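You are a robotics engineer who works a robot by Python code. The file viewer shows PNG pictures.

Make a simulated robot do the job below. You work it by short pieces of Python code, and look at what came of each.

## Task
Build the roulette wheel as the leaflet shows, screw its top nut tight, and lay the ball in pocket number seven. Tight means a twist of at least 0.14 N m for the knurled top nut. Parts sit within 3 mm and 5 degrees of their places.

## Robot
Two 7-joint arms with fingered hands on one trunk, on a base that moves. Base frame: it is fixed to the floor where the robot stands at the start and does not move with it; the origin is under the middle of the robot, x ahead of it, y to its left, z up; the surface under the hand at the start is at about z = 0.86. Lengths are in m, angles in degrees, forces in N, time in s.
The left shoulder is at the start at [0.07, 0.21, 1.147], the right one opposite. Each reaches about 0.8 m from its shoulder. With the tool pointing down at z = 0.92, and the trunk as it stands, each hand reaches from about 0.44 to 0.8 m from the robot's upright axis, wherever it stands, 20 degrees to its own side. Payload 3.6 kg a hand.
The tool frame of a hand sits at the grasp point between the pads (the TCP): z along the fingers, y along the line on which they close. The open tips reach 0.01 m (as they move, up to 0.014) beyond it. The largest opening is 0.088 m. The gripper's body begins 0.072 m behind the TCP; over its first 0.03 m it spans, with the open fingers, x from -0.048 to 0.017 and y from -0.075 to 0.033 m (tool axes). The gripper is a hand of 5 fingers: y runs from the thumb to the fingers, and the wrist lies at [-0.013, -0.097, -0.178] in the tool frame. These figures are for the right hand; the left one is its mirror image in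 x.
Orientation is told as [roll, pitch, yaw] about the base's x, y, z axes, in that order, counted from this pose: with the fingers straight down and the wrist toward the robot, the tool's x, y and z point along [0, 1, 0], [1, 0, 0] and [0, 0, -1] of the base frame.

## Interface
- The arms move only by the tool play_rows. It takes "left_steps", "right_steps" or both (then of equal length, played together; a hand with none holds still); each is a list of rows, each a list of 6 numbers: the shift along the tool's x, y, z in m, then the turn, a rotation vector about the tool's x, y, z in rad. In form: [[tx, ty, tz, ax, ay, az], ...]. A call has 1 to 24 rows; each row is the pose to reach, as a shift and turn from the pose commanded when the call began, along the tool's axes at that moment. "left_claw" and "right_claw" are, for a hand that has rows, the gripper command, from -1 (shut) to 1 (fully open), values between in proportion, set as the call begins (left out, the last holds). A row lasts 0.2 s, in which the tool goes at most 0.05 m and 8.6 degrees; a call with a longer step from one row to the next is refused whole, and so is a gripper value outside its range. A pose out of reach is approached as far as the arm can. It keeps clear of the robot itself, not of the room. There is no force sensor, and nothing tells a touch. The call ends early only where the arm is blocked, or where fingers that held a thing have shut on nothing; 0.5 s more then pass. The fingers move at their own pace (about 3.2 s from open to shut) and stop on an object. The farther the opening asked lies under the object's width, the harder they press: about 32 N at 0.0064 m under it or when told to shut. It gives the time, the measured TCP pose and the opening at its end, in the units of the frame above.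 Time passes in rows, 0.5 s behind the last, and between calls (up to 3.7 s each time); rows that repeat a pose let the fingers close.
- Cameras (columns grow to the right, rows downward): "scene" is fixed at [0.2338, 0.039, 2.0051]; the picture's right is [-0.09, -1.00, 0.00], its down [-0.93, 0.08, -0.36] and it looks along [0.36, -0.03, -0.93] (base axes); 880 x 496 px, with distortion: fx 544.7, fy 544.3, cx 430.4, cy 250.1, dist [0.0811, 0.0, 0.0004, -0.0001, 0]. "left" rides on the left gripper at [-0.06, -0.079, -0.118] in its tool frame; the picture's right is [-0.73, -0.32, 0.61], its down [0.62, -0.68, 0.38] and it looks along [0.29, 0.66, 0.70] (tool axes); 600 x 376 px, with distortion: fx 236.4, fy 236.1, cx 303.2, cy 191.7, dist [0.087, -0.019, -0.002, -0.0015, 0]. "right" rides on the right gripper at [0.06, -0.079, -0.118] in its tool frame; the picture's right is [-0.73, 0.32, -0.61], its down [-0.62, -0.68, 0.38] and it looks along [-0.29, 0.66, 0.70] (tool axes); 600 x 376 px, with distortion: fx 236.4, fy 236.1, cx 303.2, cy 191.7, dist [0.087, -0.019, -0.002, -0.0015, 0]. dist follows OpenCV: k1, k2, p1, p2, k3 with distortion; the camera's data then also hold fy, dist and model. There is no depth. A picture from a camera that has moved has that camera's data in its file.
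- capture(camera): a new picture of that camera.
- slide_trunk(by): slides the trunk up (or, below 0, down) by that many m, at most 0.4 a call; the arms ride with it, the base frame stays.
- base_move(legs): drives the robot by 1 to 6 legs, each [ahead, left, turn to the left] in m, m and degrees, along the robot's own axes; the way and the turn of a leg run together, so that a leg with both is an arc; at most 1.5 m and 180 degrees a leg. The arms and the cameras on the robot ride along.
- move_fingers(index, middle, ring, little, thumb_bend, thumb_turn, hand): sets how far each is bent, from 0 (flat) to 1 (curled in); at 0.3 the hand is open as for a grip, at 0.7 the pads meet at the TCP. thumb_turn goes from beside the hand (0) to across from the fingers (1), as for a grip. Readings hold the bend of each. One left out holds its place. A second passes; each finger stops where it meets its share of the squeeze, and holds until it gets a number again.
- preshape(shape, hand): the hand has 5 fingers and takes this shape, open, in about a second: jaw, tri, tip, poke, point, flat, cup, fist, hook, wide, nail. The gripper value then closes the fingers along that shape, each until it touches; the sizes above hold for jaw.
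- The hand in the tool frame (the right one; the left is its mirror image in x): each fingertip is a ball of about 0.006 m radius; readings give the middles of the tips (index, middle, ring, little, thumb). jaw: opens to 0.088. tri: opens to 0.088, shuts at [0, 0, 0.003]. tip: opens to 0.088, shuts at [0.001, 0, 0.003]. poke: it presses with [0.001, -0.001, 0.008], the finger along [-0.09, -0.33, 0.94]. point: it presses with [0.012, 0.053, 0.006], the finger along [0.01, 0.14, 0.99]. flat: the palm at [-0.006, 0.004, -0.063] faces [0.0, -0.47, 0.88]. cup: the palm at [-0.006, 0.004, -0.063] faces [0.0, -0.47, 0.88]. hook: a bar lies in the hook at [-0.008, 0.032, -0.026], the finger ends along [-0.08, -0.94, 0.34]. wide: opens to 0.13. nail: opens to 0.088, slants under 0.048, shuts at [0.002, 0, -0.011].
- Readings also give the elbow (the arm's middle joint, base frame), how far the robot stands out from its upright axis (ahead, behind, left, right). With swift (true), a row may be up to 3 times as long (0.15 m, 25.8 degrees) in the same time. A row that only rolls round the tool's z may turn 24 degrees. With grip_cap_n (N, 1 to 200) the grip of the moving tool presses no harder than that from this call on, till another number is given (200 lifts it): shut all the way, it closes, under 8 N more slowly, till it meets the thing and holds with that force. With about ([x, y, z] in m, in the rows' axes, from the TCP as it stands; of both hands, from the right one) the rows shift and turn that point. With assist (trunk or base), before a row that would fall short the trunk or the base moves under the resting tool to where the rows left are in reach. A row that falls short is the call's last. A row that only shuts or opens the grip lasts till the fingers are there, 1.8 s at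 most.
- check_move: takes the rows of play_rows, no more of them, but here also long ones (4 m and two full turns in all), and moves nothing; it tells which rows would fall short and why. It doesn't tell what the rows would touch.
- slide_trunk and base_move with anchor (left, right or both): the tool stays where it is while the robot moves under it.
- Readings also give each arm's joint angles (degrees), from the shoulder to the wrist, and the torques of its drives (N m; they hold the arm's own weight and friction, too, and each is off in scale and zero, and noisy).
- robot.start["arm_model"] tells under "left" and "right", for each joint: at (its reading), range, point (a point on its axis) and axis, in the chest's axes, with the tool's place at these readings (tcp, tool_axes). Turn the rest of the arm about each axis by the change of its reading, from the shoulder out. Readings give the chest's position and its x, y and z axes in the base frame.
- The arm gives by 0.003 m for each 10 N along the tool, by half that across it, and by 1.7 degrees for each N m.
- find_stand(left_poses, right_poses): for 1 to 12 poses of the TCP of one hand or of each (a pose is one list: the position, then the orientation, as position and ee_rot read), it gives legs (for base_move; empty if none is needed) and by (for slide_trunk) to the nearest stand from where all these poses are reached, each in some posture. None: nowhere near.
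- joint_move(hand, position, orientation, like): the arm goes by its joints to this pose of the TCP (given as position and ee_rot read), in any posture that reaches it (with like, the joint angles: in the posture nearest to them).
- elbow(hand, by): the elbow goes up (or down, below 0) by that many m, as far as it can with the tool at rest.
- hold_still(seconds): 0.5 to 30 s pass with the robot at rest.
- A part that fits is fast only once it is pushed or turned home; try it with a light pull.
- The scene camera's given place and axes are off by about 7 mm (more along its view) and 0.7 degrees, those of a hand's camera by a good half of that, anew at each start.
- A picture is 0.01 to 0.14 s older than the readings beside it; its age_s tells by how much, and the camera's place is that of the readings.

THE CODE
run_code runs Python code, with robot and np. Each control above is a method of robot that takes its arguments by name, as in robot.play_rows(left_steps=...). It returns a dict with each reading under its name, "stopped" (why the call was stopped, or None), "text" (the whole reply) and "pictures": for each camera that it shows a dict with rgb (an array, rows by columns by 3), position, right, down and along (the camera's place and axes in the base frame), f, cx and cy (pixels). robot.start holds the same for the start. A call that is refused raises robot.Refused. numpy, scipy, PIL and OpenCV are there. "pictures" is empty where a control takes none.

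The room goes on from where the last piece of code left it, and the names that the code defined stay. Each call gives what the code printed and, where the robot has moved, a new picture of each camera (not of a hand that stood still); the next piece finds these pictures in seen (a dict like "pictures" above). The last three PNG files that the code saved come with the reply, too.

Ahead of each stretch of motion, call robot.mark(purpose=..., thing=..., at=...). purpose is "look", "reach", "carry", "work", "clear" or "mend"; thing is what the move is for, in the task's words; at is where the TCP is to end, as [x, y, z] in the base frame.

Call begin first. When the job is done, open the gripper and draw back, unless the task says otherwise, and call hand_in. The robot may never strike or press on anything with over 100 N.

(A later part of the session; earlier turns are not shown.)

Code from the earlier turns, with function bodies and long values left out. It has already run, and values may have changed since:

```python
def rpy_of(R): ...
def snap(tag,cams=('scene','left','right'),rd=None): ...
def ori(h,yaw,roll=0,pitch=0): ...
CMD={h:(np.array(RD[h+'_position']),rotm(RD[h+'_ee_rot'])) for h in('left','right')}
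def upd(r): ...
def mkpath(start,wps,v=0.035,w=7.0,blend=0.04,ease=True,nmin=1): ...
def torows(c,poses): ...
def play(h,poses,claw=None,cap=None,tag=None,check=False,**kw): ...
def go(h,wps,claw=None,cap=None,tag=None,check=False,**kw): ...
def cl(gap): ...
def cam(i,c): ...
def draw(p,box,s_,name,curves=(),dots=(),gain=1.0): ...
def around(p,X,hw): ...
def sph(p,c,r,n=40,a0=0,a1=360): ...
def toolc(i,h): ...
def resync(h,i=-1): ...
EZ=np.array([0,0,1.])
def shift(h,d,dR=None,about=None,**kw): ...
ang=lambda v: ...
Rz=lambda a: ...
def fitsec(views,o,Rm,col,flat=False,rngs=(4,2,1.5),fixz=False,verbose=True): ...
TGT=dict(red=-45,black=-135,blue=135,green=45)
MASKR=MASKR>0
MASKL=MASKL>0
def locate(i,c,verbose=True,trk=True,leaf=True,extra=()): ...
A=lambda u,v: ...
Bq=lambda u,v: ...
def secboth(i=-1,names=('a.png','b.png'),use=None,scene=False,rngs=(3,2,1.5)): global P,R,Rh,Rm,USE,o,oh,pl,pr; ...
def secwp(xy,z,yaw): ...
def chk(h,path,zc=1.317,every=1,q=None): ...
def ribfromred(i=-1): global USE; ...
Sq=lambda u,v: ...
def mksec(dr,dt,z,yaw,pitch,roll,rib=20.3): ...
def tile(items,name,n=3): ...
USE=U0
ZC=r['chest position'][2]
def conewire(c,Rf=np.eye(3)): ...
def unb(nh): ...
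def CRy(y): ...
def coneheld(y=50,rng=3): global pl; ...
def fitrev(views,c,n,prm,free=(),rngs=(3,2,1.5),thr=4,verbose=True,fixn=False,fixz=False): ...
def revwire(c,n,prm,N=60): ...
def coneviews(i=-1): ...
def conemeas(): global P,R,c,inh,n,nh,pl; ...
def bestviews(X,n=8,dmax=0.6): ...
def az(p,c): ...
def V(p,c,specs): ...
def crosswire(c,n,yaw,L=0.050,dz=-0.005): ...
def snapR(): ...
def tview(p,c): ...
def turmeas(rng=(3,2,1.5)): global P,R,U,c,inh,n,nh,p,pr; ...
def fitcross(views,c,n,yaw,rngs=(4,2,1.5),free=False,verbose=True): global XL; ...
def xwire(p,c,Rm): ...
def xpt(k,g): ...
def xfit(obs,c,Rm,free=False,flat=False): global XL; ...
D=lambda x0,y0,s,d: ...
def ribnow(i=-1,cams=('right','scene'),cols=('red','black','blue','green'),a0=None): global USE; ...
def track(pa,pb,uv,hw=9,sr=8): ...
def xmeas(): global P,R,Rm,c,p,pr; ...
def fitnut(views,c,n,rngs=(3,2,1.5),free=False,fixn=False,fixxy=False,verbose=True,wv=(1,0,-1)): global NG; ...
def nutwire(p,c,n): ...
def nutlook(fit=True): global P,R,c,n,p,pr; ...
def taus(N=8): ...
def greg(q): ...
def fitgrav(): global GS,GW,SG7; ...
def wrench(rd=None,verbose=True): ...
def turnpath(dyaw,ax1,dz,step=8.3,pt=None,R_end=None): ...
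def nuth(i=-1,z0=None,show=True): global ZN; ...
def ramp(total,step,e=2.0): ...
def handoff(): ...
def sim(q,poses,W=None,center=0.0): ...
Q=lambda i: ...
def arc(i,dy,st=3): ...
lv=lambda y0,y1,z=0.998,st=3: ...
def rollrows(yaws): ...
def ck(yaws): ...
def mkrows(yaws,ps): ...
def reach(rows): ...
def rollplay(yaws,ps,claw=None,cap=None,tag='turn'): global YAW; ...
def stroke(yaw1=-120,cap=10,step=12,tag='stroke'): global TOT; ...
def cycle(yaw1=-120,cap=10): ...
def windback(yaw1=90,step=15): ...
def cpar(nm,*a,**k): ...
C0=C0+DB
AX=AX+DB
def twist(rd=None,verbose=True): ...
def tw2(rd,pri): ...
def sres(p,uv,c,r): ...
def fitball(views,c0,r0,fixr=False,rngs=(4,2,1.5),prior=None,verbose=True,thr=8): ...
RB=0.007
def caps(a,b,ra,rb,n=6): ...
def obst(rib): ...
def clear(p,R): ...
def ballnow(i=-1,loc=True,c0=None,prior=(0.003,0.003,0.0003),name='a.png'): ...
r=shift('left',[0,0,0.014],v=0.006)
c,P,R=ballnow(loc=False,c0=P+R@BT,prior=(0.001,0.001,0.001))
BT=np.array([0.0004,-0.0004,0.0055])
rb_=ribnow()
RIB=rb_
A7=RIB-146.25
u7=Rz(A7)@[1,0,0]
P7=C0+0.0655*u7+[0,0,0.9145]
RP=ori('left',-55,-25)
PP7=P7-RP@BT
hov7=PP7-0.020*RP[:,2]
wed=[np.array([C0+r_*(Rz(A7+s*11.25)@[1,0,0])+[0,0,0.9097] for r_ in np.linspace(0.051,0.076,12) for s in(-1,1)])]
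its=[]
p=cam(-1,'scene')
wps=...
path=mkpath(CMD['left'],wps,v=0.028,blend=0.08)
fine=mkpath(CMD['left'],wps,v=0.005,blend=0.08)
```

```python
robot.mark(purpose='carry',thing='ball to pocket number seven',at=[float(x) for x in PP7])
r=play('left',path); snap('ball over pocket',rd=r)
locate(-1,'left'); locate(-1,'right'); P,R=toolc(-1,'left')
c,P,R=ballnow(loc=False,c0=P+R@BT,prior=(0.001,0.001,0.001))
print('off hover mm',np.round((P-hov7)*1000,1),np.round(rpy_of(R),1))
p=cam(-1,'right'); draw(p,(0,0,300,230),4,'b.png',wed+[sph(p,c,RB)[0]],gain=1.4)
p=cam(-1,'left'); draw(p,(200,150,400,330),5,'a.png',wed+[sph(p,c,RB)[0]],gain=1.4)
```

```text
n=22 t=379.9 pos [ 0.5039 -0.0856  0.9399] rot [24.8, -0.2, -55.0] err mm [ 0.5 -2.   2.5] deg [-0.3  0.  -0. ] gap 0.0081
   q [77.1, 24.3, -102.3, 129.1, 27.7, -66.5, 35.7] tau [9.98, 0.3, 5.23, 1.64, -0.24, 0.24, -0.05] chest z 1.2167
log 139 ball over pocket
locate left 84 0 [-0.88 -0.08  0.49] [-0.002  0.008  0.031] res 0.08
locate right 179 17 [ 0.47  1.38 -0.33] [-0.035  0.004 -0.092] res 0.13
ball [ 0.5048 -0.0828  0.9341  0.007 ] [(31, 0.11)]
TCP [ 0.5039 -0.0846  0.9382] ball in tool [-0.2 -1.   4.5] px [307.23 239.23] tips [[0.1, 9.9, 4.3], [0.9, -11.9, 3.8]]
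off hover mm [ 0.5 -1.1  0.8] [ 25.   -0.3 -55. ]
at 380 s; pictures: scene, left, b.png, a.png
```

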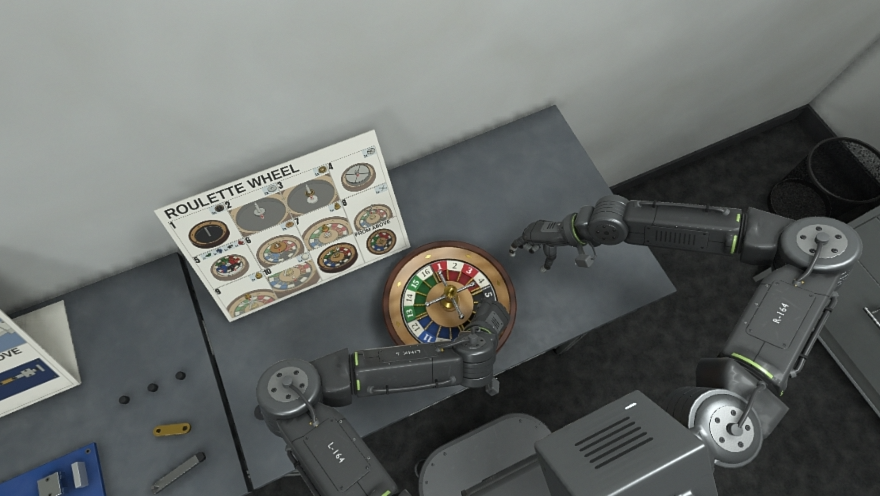

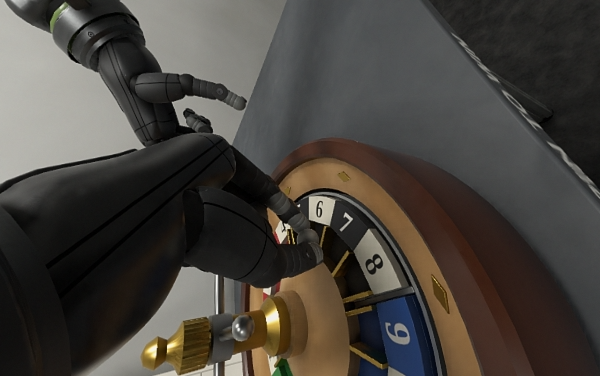

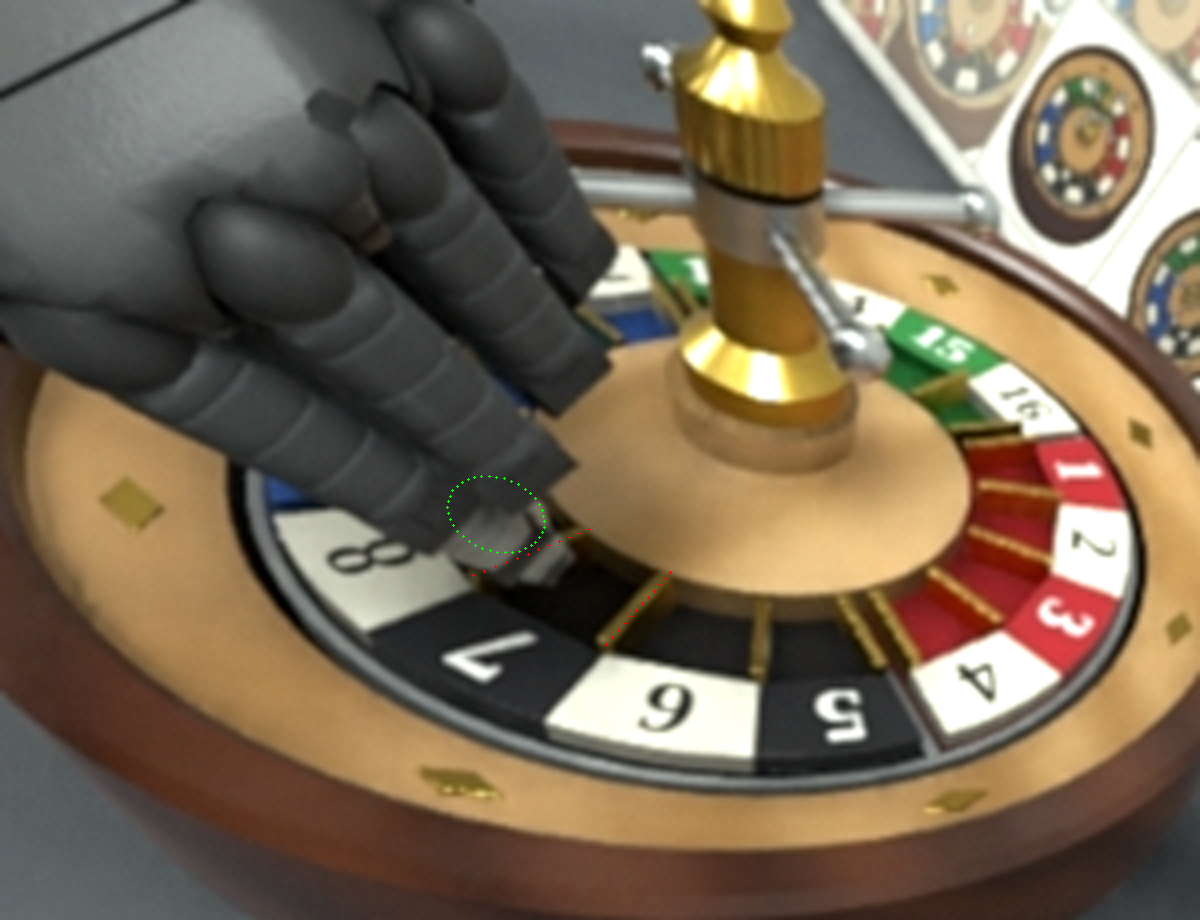

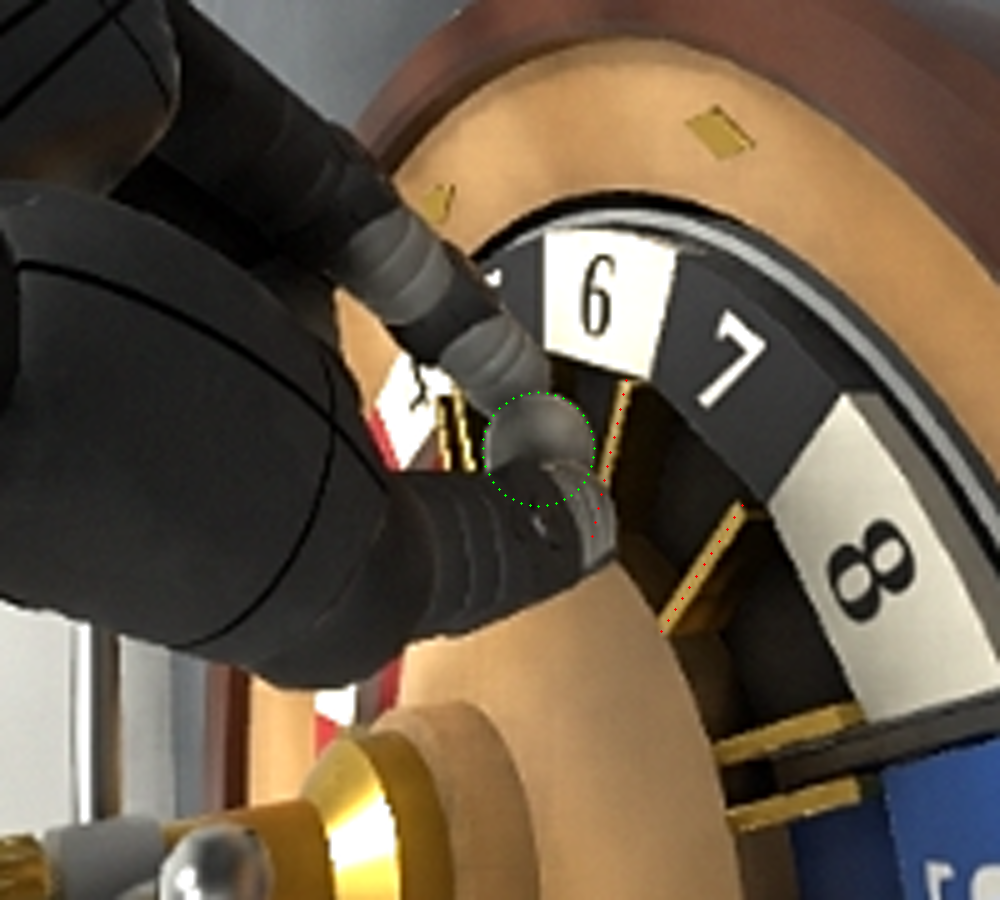

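```python
resync('left'); P7=C0+0.0650*u7+[0,0,0.9165]; PP7=P7-RP@BT
r=go('left',[(PP7,RP)],v=0.006); snap('ball at pocket',rd=r)
def pocketview():
    locate(-1,'left',verbose=False); locate(-1,'right',verbose=False); P,R=toolc(-1,'left')
    c,P,R=ballnow(loc=False,c0=P+R@BT,prior=(0.0003,0.0003,0.0003)); d=c-C0; t7=np.cross(EZ,u7)
    print('ball r,t,z',np.round([d@u7,d@t7,d[2]],4),'clear',round(clear(P,R),4)); wrench()
    p=cam(-1,'right'); draw(p,(60,20,260,200),5,'b.png',wed+[sph(p,c,RB)[0]],gain=1.6)
    p=cam(-1,'left'); draw(p,(240,170,380,300),7,'a.png',wed+[sph(p,c,RB)[0]],gain=1.8)
pocketview()
```

```text
n=5 t=381.4 pos [ 0.5099 -0.0778  0.9219] rot [24.8, -0.2, -55.0] err mm [-0.7  0.5  0.6] deg [-0.3  0.  -0. ] gap 0.0081
   q [75.3, 25.3, -103.6, 127.0, 25.4, -63.9, 34.8] tau [9.81, 0.35, 5.27, 1.55, -0.2, 0.25, -0.05] chest z 1.2167
log 140 ball at pocket
ball [ 0.5112 -0.0762  0.9161  0.007 ] [(31, 0.17)]
TCP [ 0.5093 -0.078   0.9209] ball in tool [ 0.3 -0.4  5.4] px [307.22 239.22] tips [[0.1, 9.9, 4.3], [0.9, -11.9, 3.8]]
ball r,t,z [ 0.0657 -0.0013  0.9161] clear 0.0122
hand exerts F [0.3 0.5 0.5] M [-0.099  0.151 -0.11 ] sd Mz 0.087
at 381 s; pictures: scene, left, b.png, a.png
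```

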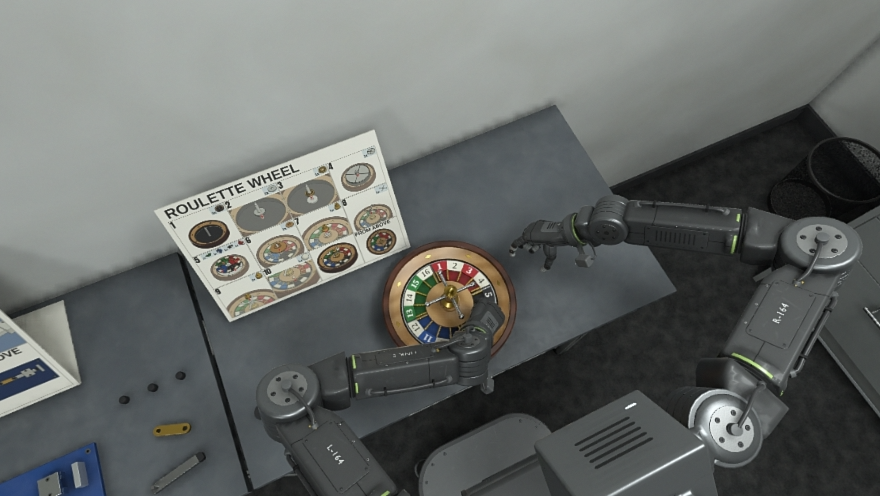

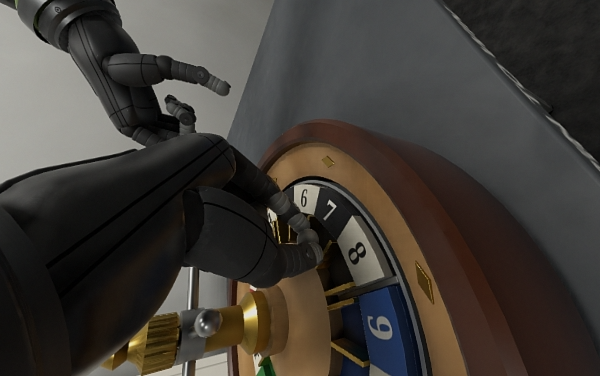

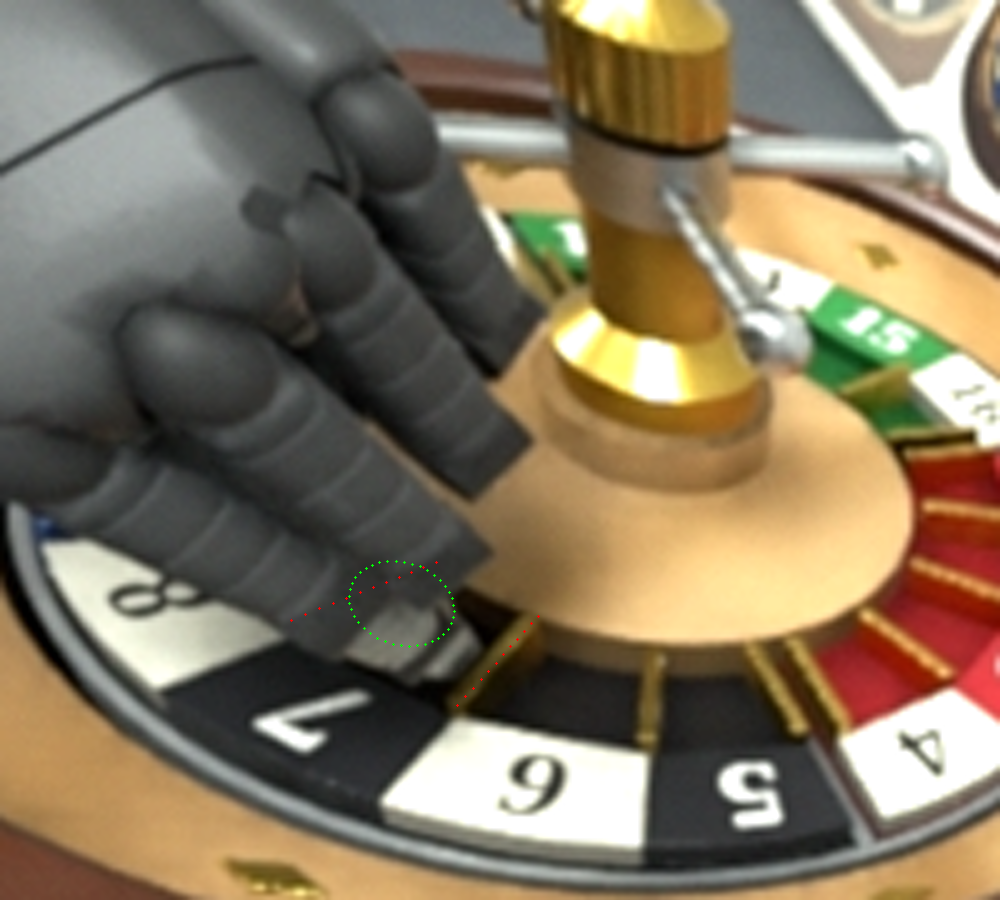

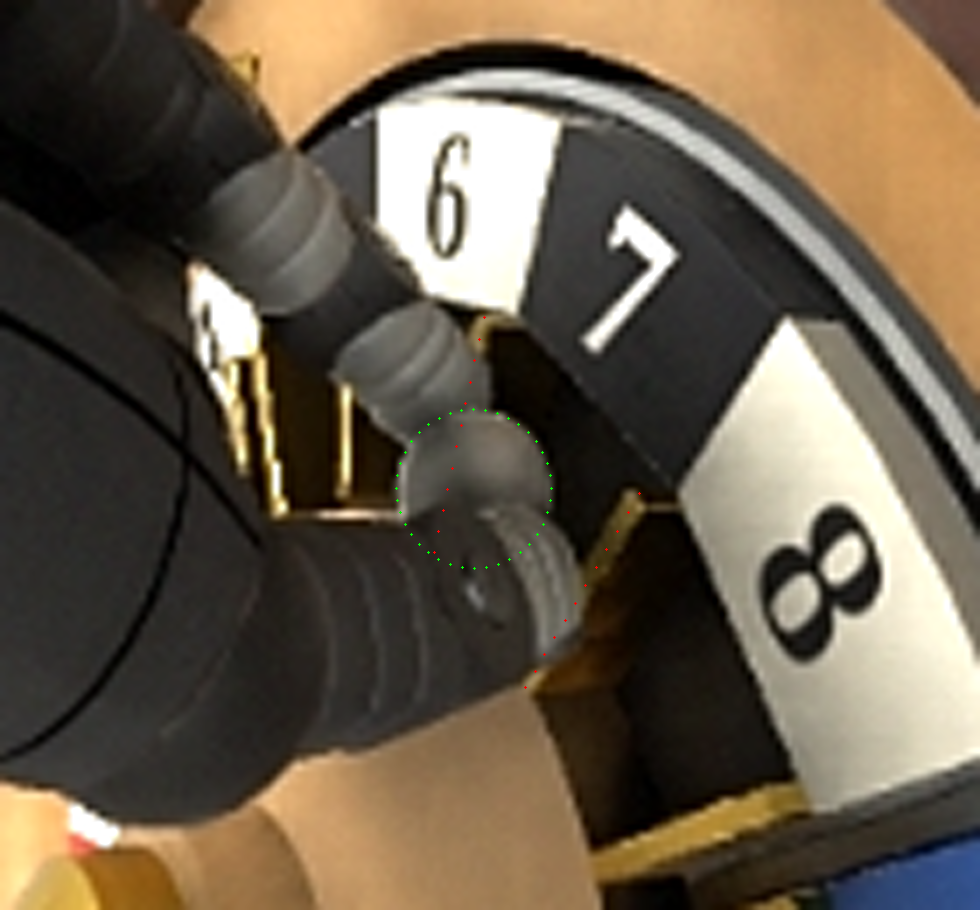

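```python
r=play('left',[CMD['left']]*3,claw=cl(0.018)); snap('ball released',rd=r)
locate(-1,'left',verbose=False); locate(-1,'right',verbose=False)
p=cam(-1,'right'); draw(p,(60,20,260,200),5,'b.png',wed,gain=1.6)
p=cam(-1,'left'); draw(p,(240,170,380,300),7,'a.png',wed,gain=1.8);
```

```text
n=3 t=383.2 pos [ 0.5104 -0.0777  0.922 ] rot [24.8, -0.2, -55.0] err mm [-0.2  0.6  0.7] deg [-0.3  0.  -0. ] gap 0.0156
   q [75.3, 25.3, -103.5, 126.9, 25.4, -63.8, 34.7] tau [9.78, -0.06, 5.2, 1.7, -0.28, 0.15, -0.04] chest z 1.2167
log 141 ball released
at 383 s; pictures: scene, left, b.png, a.png
```

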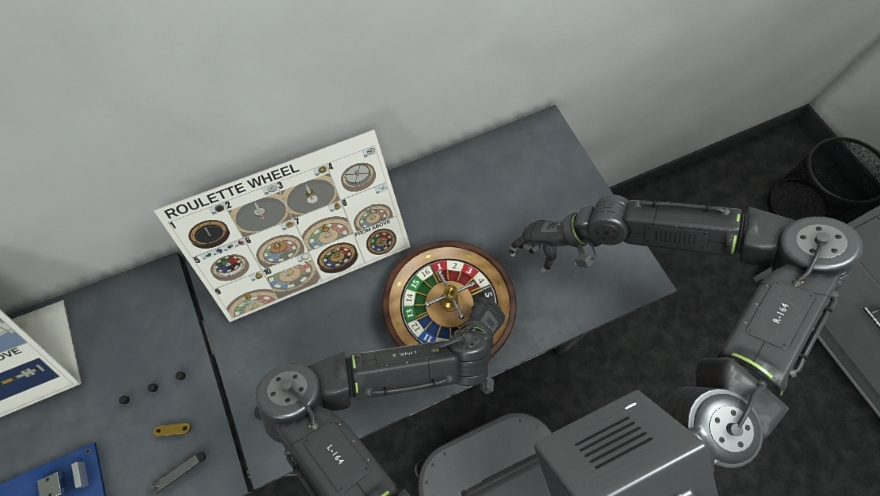

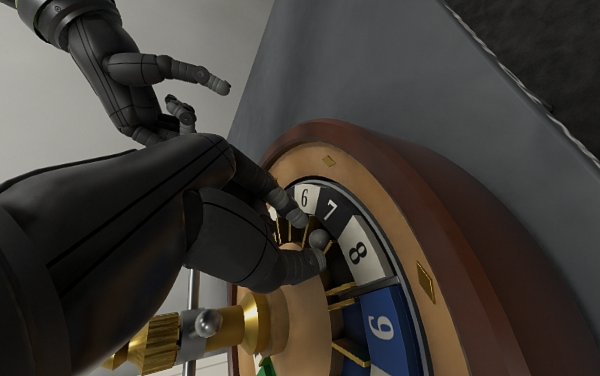

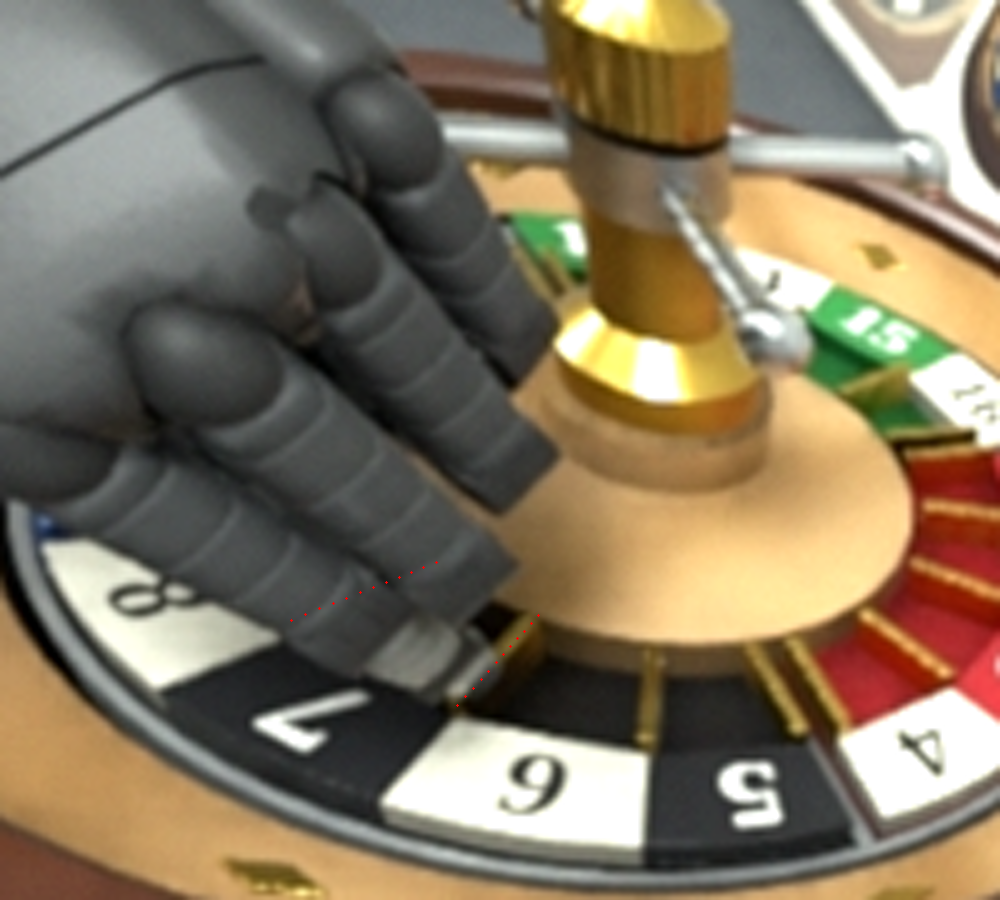

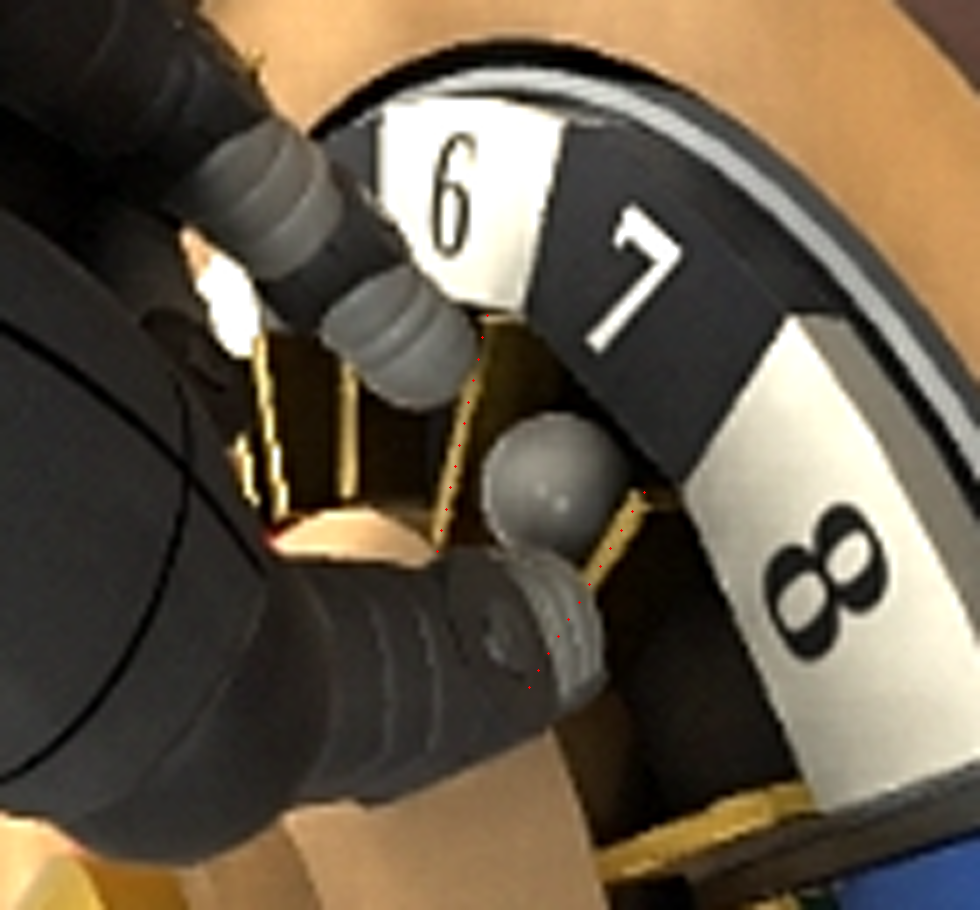

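```python
out1=CMD['left'][0]-0.085*RP[:,2]; R1=ori('left',-55,-20)
path1=mkpath(CMD['left'],[(out1,R1)],v=0.025); print(out1,len(path1),[round(clear(*x)*1000) for x in path1])
restL=np.array([0.46,0.19,1.03]); 
path2=mkpath((out1,R1),[(np.array([0.474,-0.02,1.022]),ori('left',-53,-12)),(restL,ori('left',-45,0))],v=0.035,blend=0.06); print(len(path2),[round(clear(*x)*1000) for x in path2])
chk('left',path1+path2,zc=ZC,every=2)
pr0,Rr0=CMD['right']; restR=pr0+[0.0,-0.06,0.06]; print(pr0,restR)
pathR=mkpath(CMD['right'],[(restR,Rr0)],v=0.03,nmin=len(path2)); print(len(pathR)); chk('right',pathR,zc=ZC,every=5)
```

```text
[ 0.4812 -0.0989  0.9984] 5 [13, 19, 32, 46, 54]
10 [51, 52, 45, 54, 69, 77, 96, 121, 132, 139]
[ 0.507 -0.081  0.93 ] [ 24.   0. -55.] [76, 25, -103, 127, 28, -64, 35] 0.0 spindle top in tool [ 0.088 -0.021 -0.028]
[ 0.492 -0.092  0.971] [ 22.   0. -55.] [84, 23, -102, 131, 37, -66, 39] 0.0 spindle top in tool [ 0.089 -0.021  0.013]
[ 0.481 -0.099  0.998] [ 20.   0. -55.] [92, 22, -103, 134, 43, -64, 44] 0.0 spindle top in tool [ 0.092 -0.021  0.04 ]
[ 0.478 -0.059  1.01 ] [ 16.  -0. -54.] [95, 32, -103, 136, 50, -58, 39] 0.0 spindle top in tool [0.072 0.015 0.04 ]
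[0.472 0.005 1.022] [ 10.  -0. -52.] [96, 48, -101, 136, 64, -51, 24] 0.0 spindle top in tool [0.038 0.072 0.038]
[0.467 0.079 1.026] [  6.  -0. -49.] [95, 62, -99, 133, 80, -49, 4] 0.0 spindle top in tool [-0.007  0.133  0.034]
[0.463 0.148 1.028] [  2.  -0. -47.] [92, 72, -95, 126, 95, -51, -15] 0.0 spindle top in tool [-0.056  0.186  0.035]
[0.46 0.19 1.03] [  0.   0. -45.] [89, 75, -91, 120, 103, -54, -24] 0.0 spindle top in tool [-0.087  0.216  0.038]
every row is in reach
[ 0.612 -0.192  0.962] [ 0.612 -0.252  1.022]
10
[ 0.612 -0.195  0.965] [21.  0. 55.] [94, 70, -112, 115, 102, -33, 6] 0.0 spindle top in tool [0.147 0.105 0.027]
[ 0.612 -0.229  0.999] [21.  0. 55.] [82, 77, -92, 117, 104, -44, 1] 0.0 spindle top in tool [0.153 0.133 0.067]
[ 0.612 -0.252  1.022] [21.  0. 55.] [79, 81, -85, 117, 108, -49, -2] 0.0 spindle top in tool [0.157 0.152 0.093]
every row is in reach
at 383 s; pictures: scene
```

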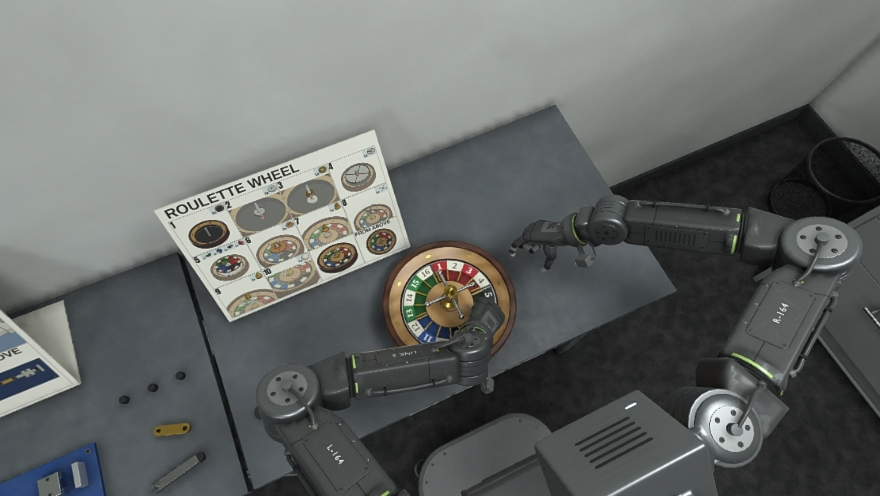

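```python
robot.mark(purpose='clear',thing='ball in pocket number seven',at=[float(x) for x in restL])
r=play('left',path1); snap('out of wheel',rd=r)
locate(-1,'left'); locate(-1,'right'); print(ribnow()); nuth(z0=0.9823,show=False)
pl,pr=cam(-1,'left'),cam(-1,'right')
c,_,_=fitball([pl,pr],P7-[0,0,0.010],RB,fixr=True,rngs=(5,2,1.5)); d=c-C0; print('ball r,t,z',np.round([d@u7,d@np.cross(EZ,u7),d[2]],4))
draw(pr,(20,0,320,230),4,'b.png',[],gain=1.3)
draw(pl,(230,170,460,376),4.5,'a.png',[],gain=1.4);
```

```text
n=5 t=384.7 pos [ 0.4793 -0.0993  0.9972] rot [19.9, 0.1, -55.0] err mm [-1.9 -0.4 -1.2] deg [0.  0.1 0. ] gap 0.0154
   q [83.6, 23.5, -95.0, 134.7, 42.4, -70.8, 37.7] tau [9.99, -0.13, 5.38, 0.53, -0.19, 0.27, -0.06] chest z 1.2171
log 142 out of wheel
locate left 108 0 [-0.3  -0.26  1.52] [ 0.056  0.086 -0.04 ] res 0.10
locate right 227 17 [ 0.44  1.3  -0.44] [-0.051  0.007 -0.097] res 0.13
rib by sector [19.71 19.02 19.43 20.1 ]
19.56600945122561
nut underside by upper/lower edge [982.35 981.91] [58, 54] turret xy [-0.44  0.48]
ball [ 0.5111 -0.076   0.9078  0.007 ] [(60, 0.13), (60, 0.08)]
ball r,t,z [ 0.0655 -0.0014  0.9078]
at 385 s; pictures: scene, left, b.png, a.png
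```

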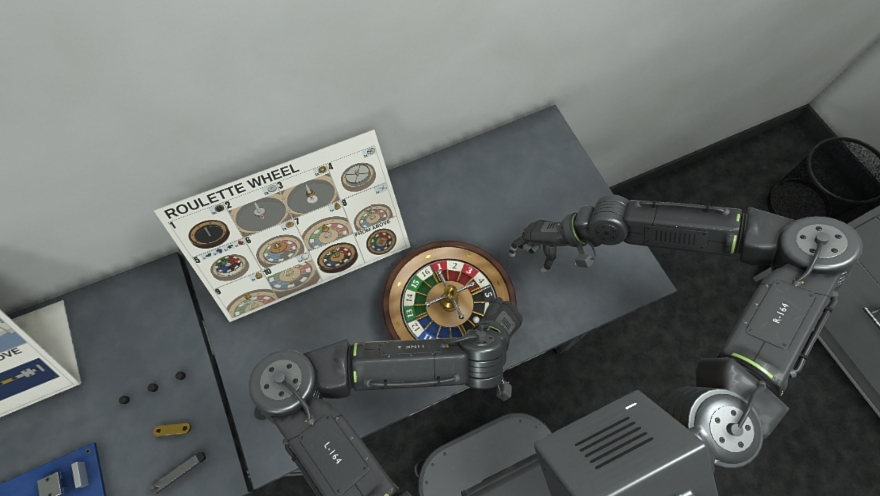

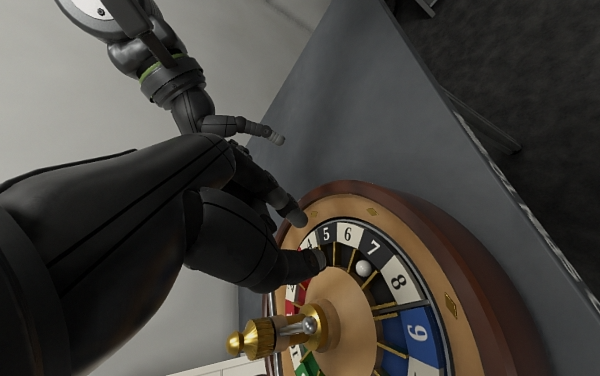

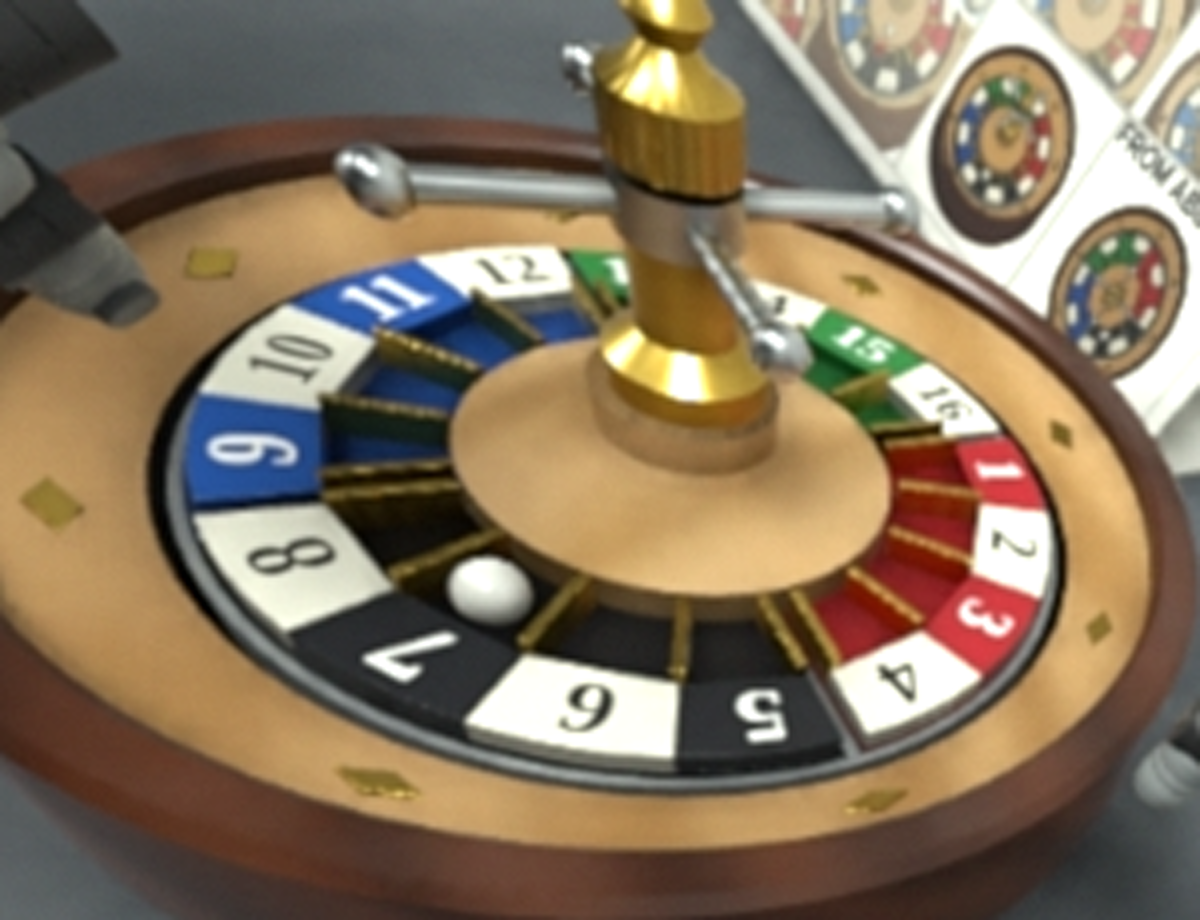

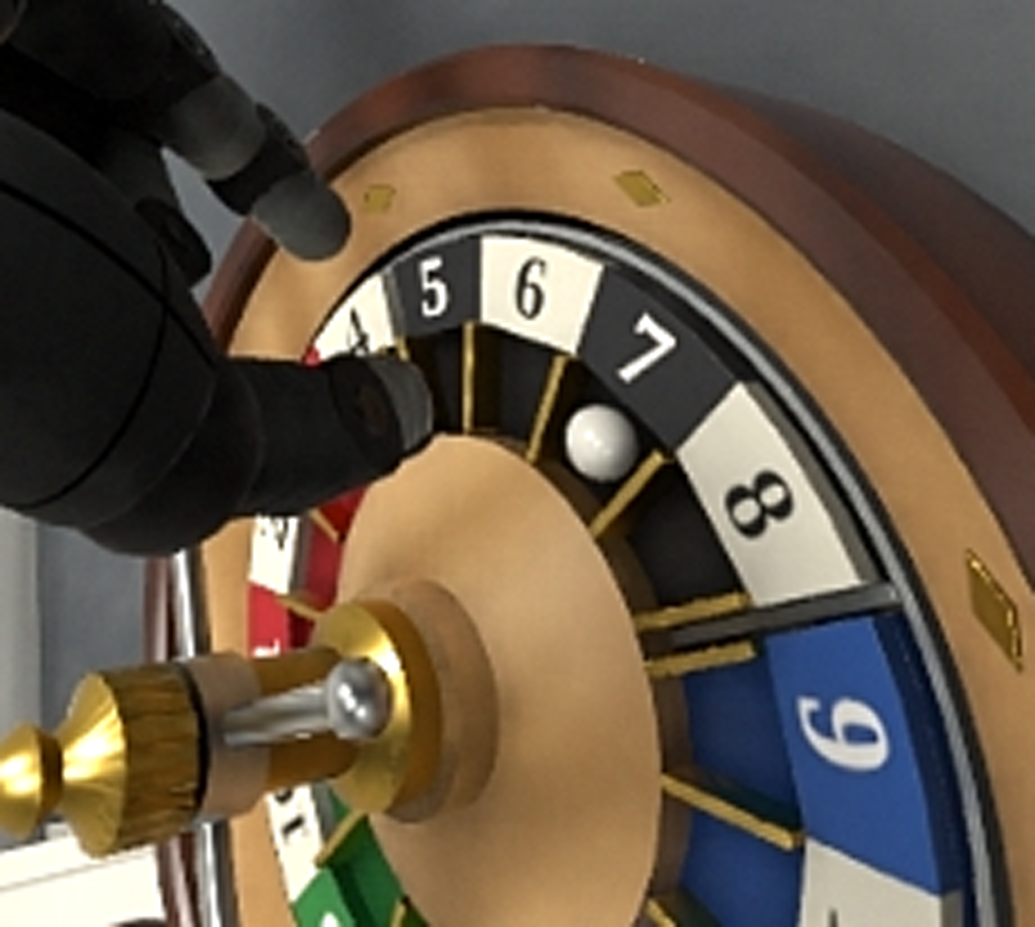

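```python
views={'r':cam(-1,'right'),'l':cam(-1,'left'),'l132':None,'s':cam(138,'scene')}
locate(132,'left',verbose=False); views['l132']=cam(132,'left')
its=[]
for k,p in views.items():
    X=AX+[0,0,0.9735]; hw={'r':95,'l':70,'l132':90,'s':38}[k]
    im=draw(p,around(p,X,hw),350/hw,None,xwire(p,AX+[-0.0004,0.0004,0.979],Rz(RIB))[2:3],gain=1.3); its.append(im)
tile(its,'a.png',2)
U0=USE; USE='wbf'
for k in ('red','black','blue','green'):
    o_,R_,_=fitsec([(cam(-1,'right'),MASKR),(cam(138,'scene'),None),(cam(132,'left'),MASKL)],C0+[0,0,0.906],Rz(RIB+TGT[k]),k,rngs=(2,1.5),verbose=False)
    m=o_+R_@[0.075,0,0]-C0; print(k,'mid r %.1f mm, z %.1f, ang %.1f'%(np.hypot(*m[:2])*1000,m[2]*1000,(ang(m)-TGT[k]+180)%360-180),'tilt %.1f'%np.degrees(np.arccos(R_[2,2])),'yaw %.1f'%((ang(R_[:,0])-TGT[k]+180)%360-180))
USE=U0
```

```text
red mid r 75.4 mm, z 906.5, ang 19.4 tilt 0.6 yaw 20.0
black mid r 75.2 mm, z 906.3, ang 19.1 tilt 0.3 yaw 19.4
blue mid r 75.4 mm, z 906.0, ang 19.3 tilt 1.4 yaw 19.9
green mid r 74.2 mm, z 905.8, ang 20.2 tilt 2.0 yaw 19.8
at 385 s; pictures: a.png
```

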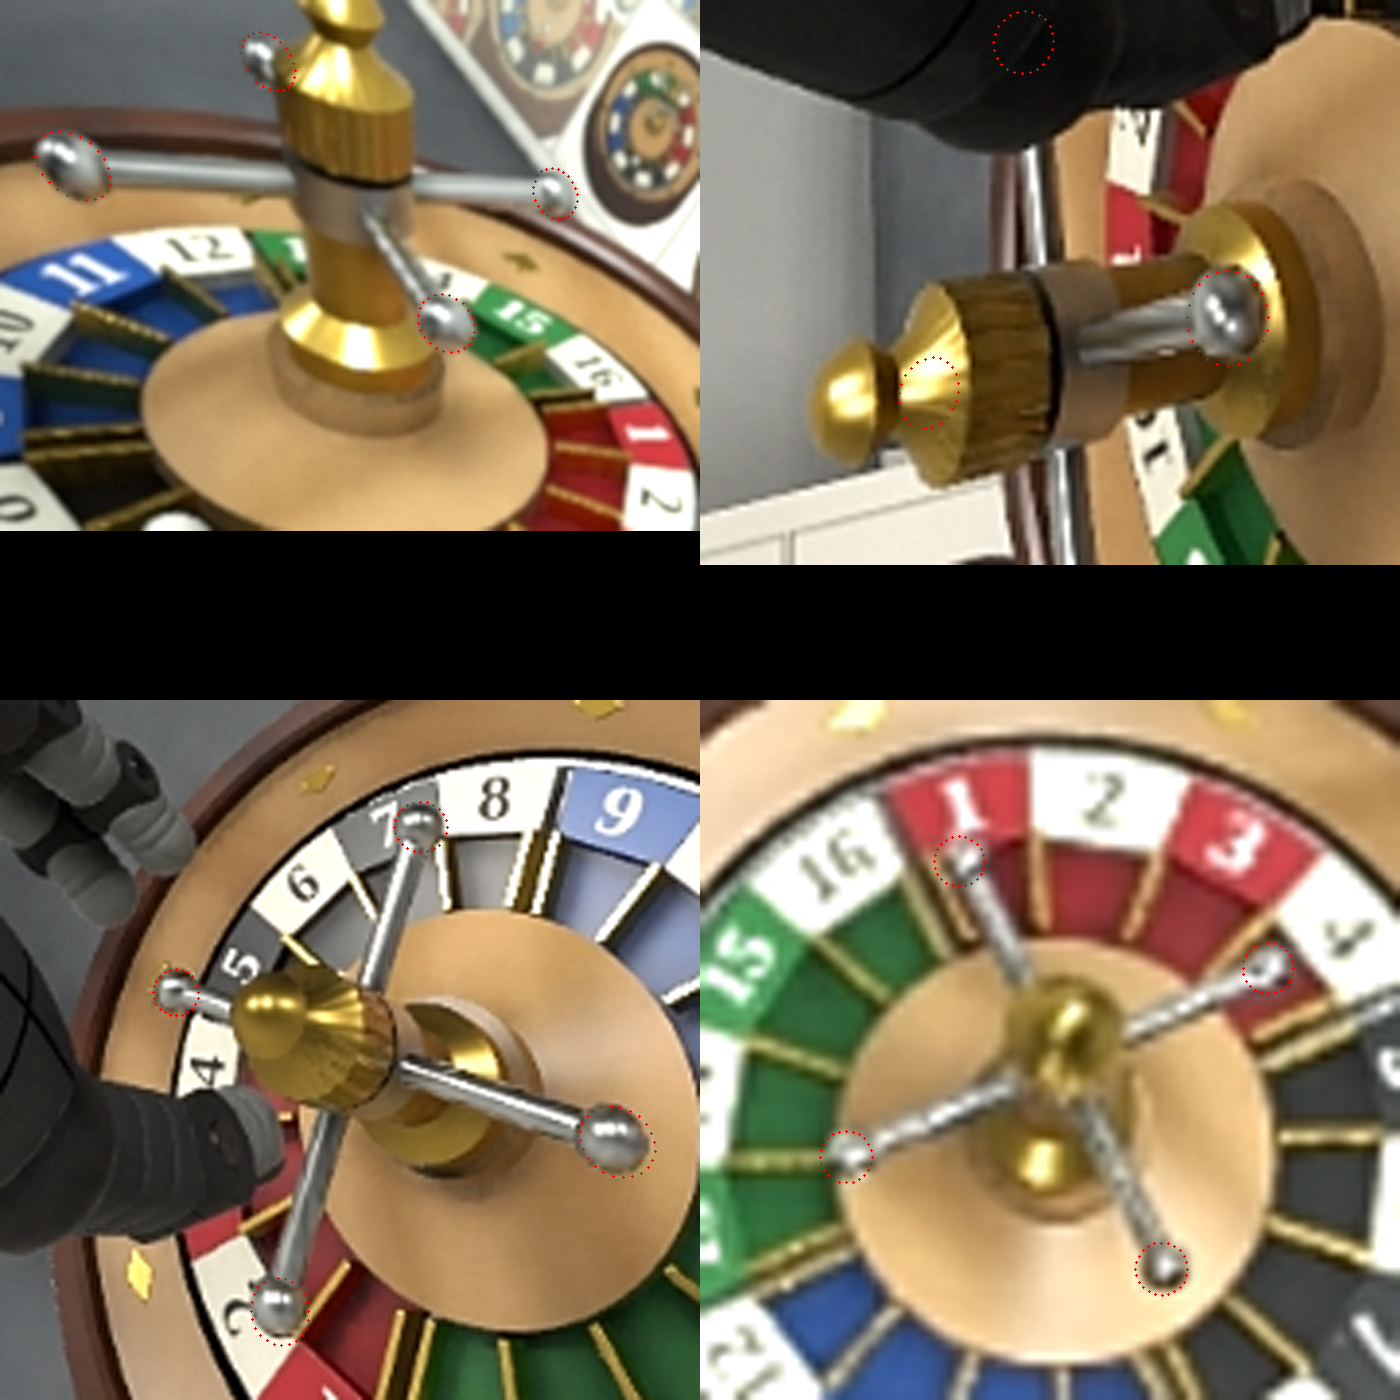

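```python
robot.mark(purpose='clear',thing='finished roulette wheel',at=[float(x) for x in restL])
a=dict(left_steps=torows(CMD['left'],path2),right_steps=torows(CMD['right'],pathR))
ck=robot.check_move(**a)['text'].split('\n')[0]; print(ck); assert 'every row is in reach' in ck
r=upd(robot.play_rows(**a,left_claw=float(cl(0.075)),right_claw=float(cl(0.075)))); CMD['left']=path2[-1]; CMD['right']=pathR[-1]
print(r['stopped'],r['left_position'],r['right_position'],r['left_finger_gap'],r['right_finger_gap']); snap('end',rd=r)
locate(-1,'left',verbose=False); locate(-1,'right',verbose=False); print(ribnow())
c,_,_=fitball([cam(-1,'right'),cam(-1,'scene')],c,RB,fixr=True,rngs=(3,2,1.5)); d=c-C0; print('ball r,t,z',np.round([d@u7,d@np.cross(EZ,u7),d[2]],4))
tile([draw(cam(0,'scene'),(0,100,700,496),1.4,None),draw(cam(-1,'scene'),(0,100,700,496),1.4,None)],'a.png',1)
draw(cam(-1,'scene'),(300,210,530,385),5,'b.png');
```

```text
every row is in reach
None [0.4569, 0.1905, 1.0316] [0.6127, -0.2511, 1.0204] 0.0751 0.0756
log 143 end
rib by sector [19.57 19.05 19.46 20.16]
19.559782344203185
ball [ 0.511  -0.0765  0.9085  0.007 ] [(60, 0.07), (60, 0.25)]
ball r,t,z [ 0.066  -0.0012  0.9085]
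at 388 s; pictures: scene, right, left, a.png, b.png
```

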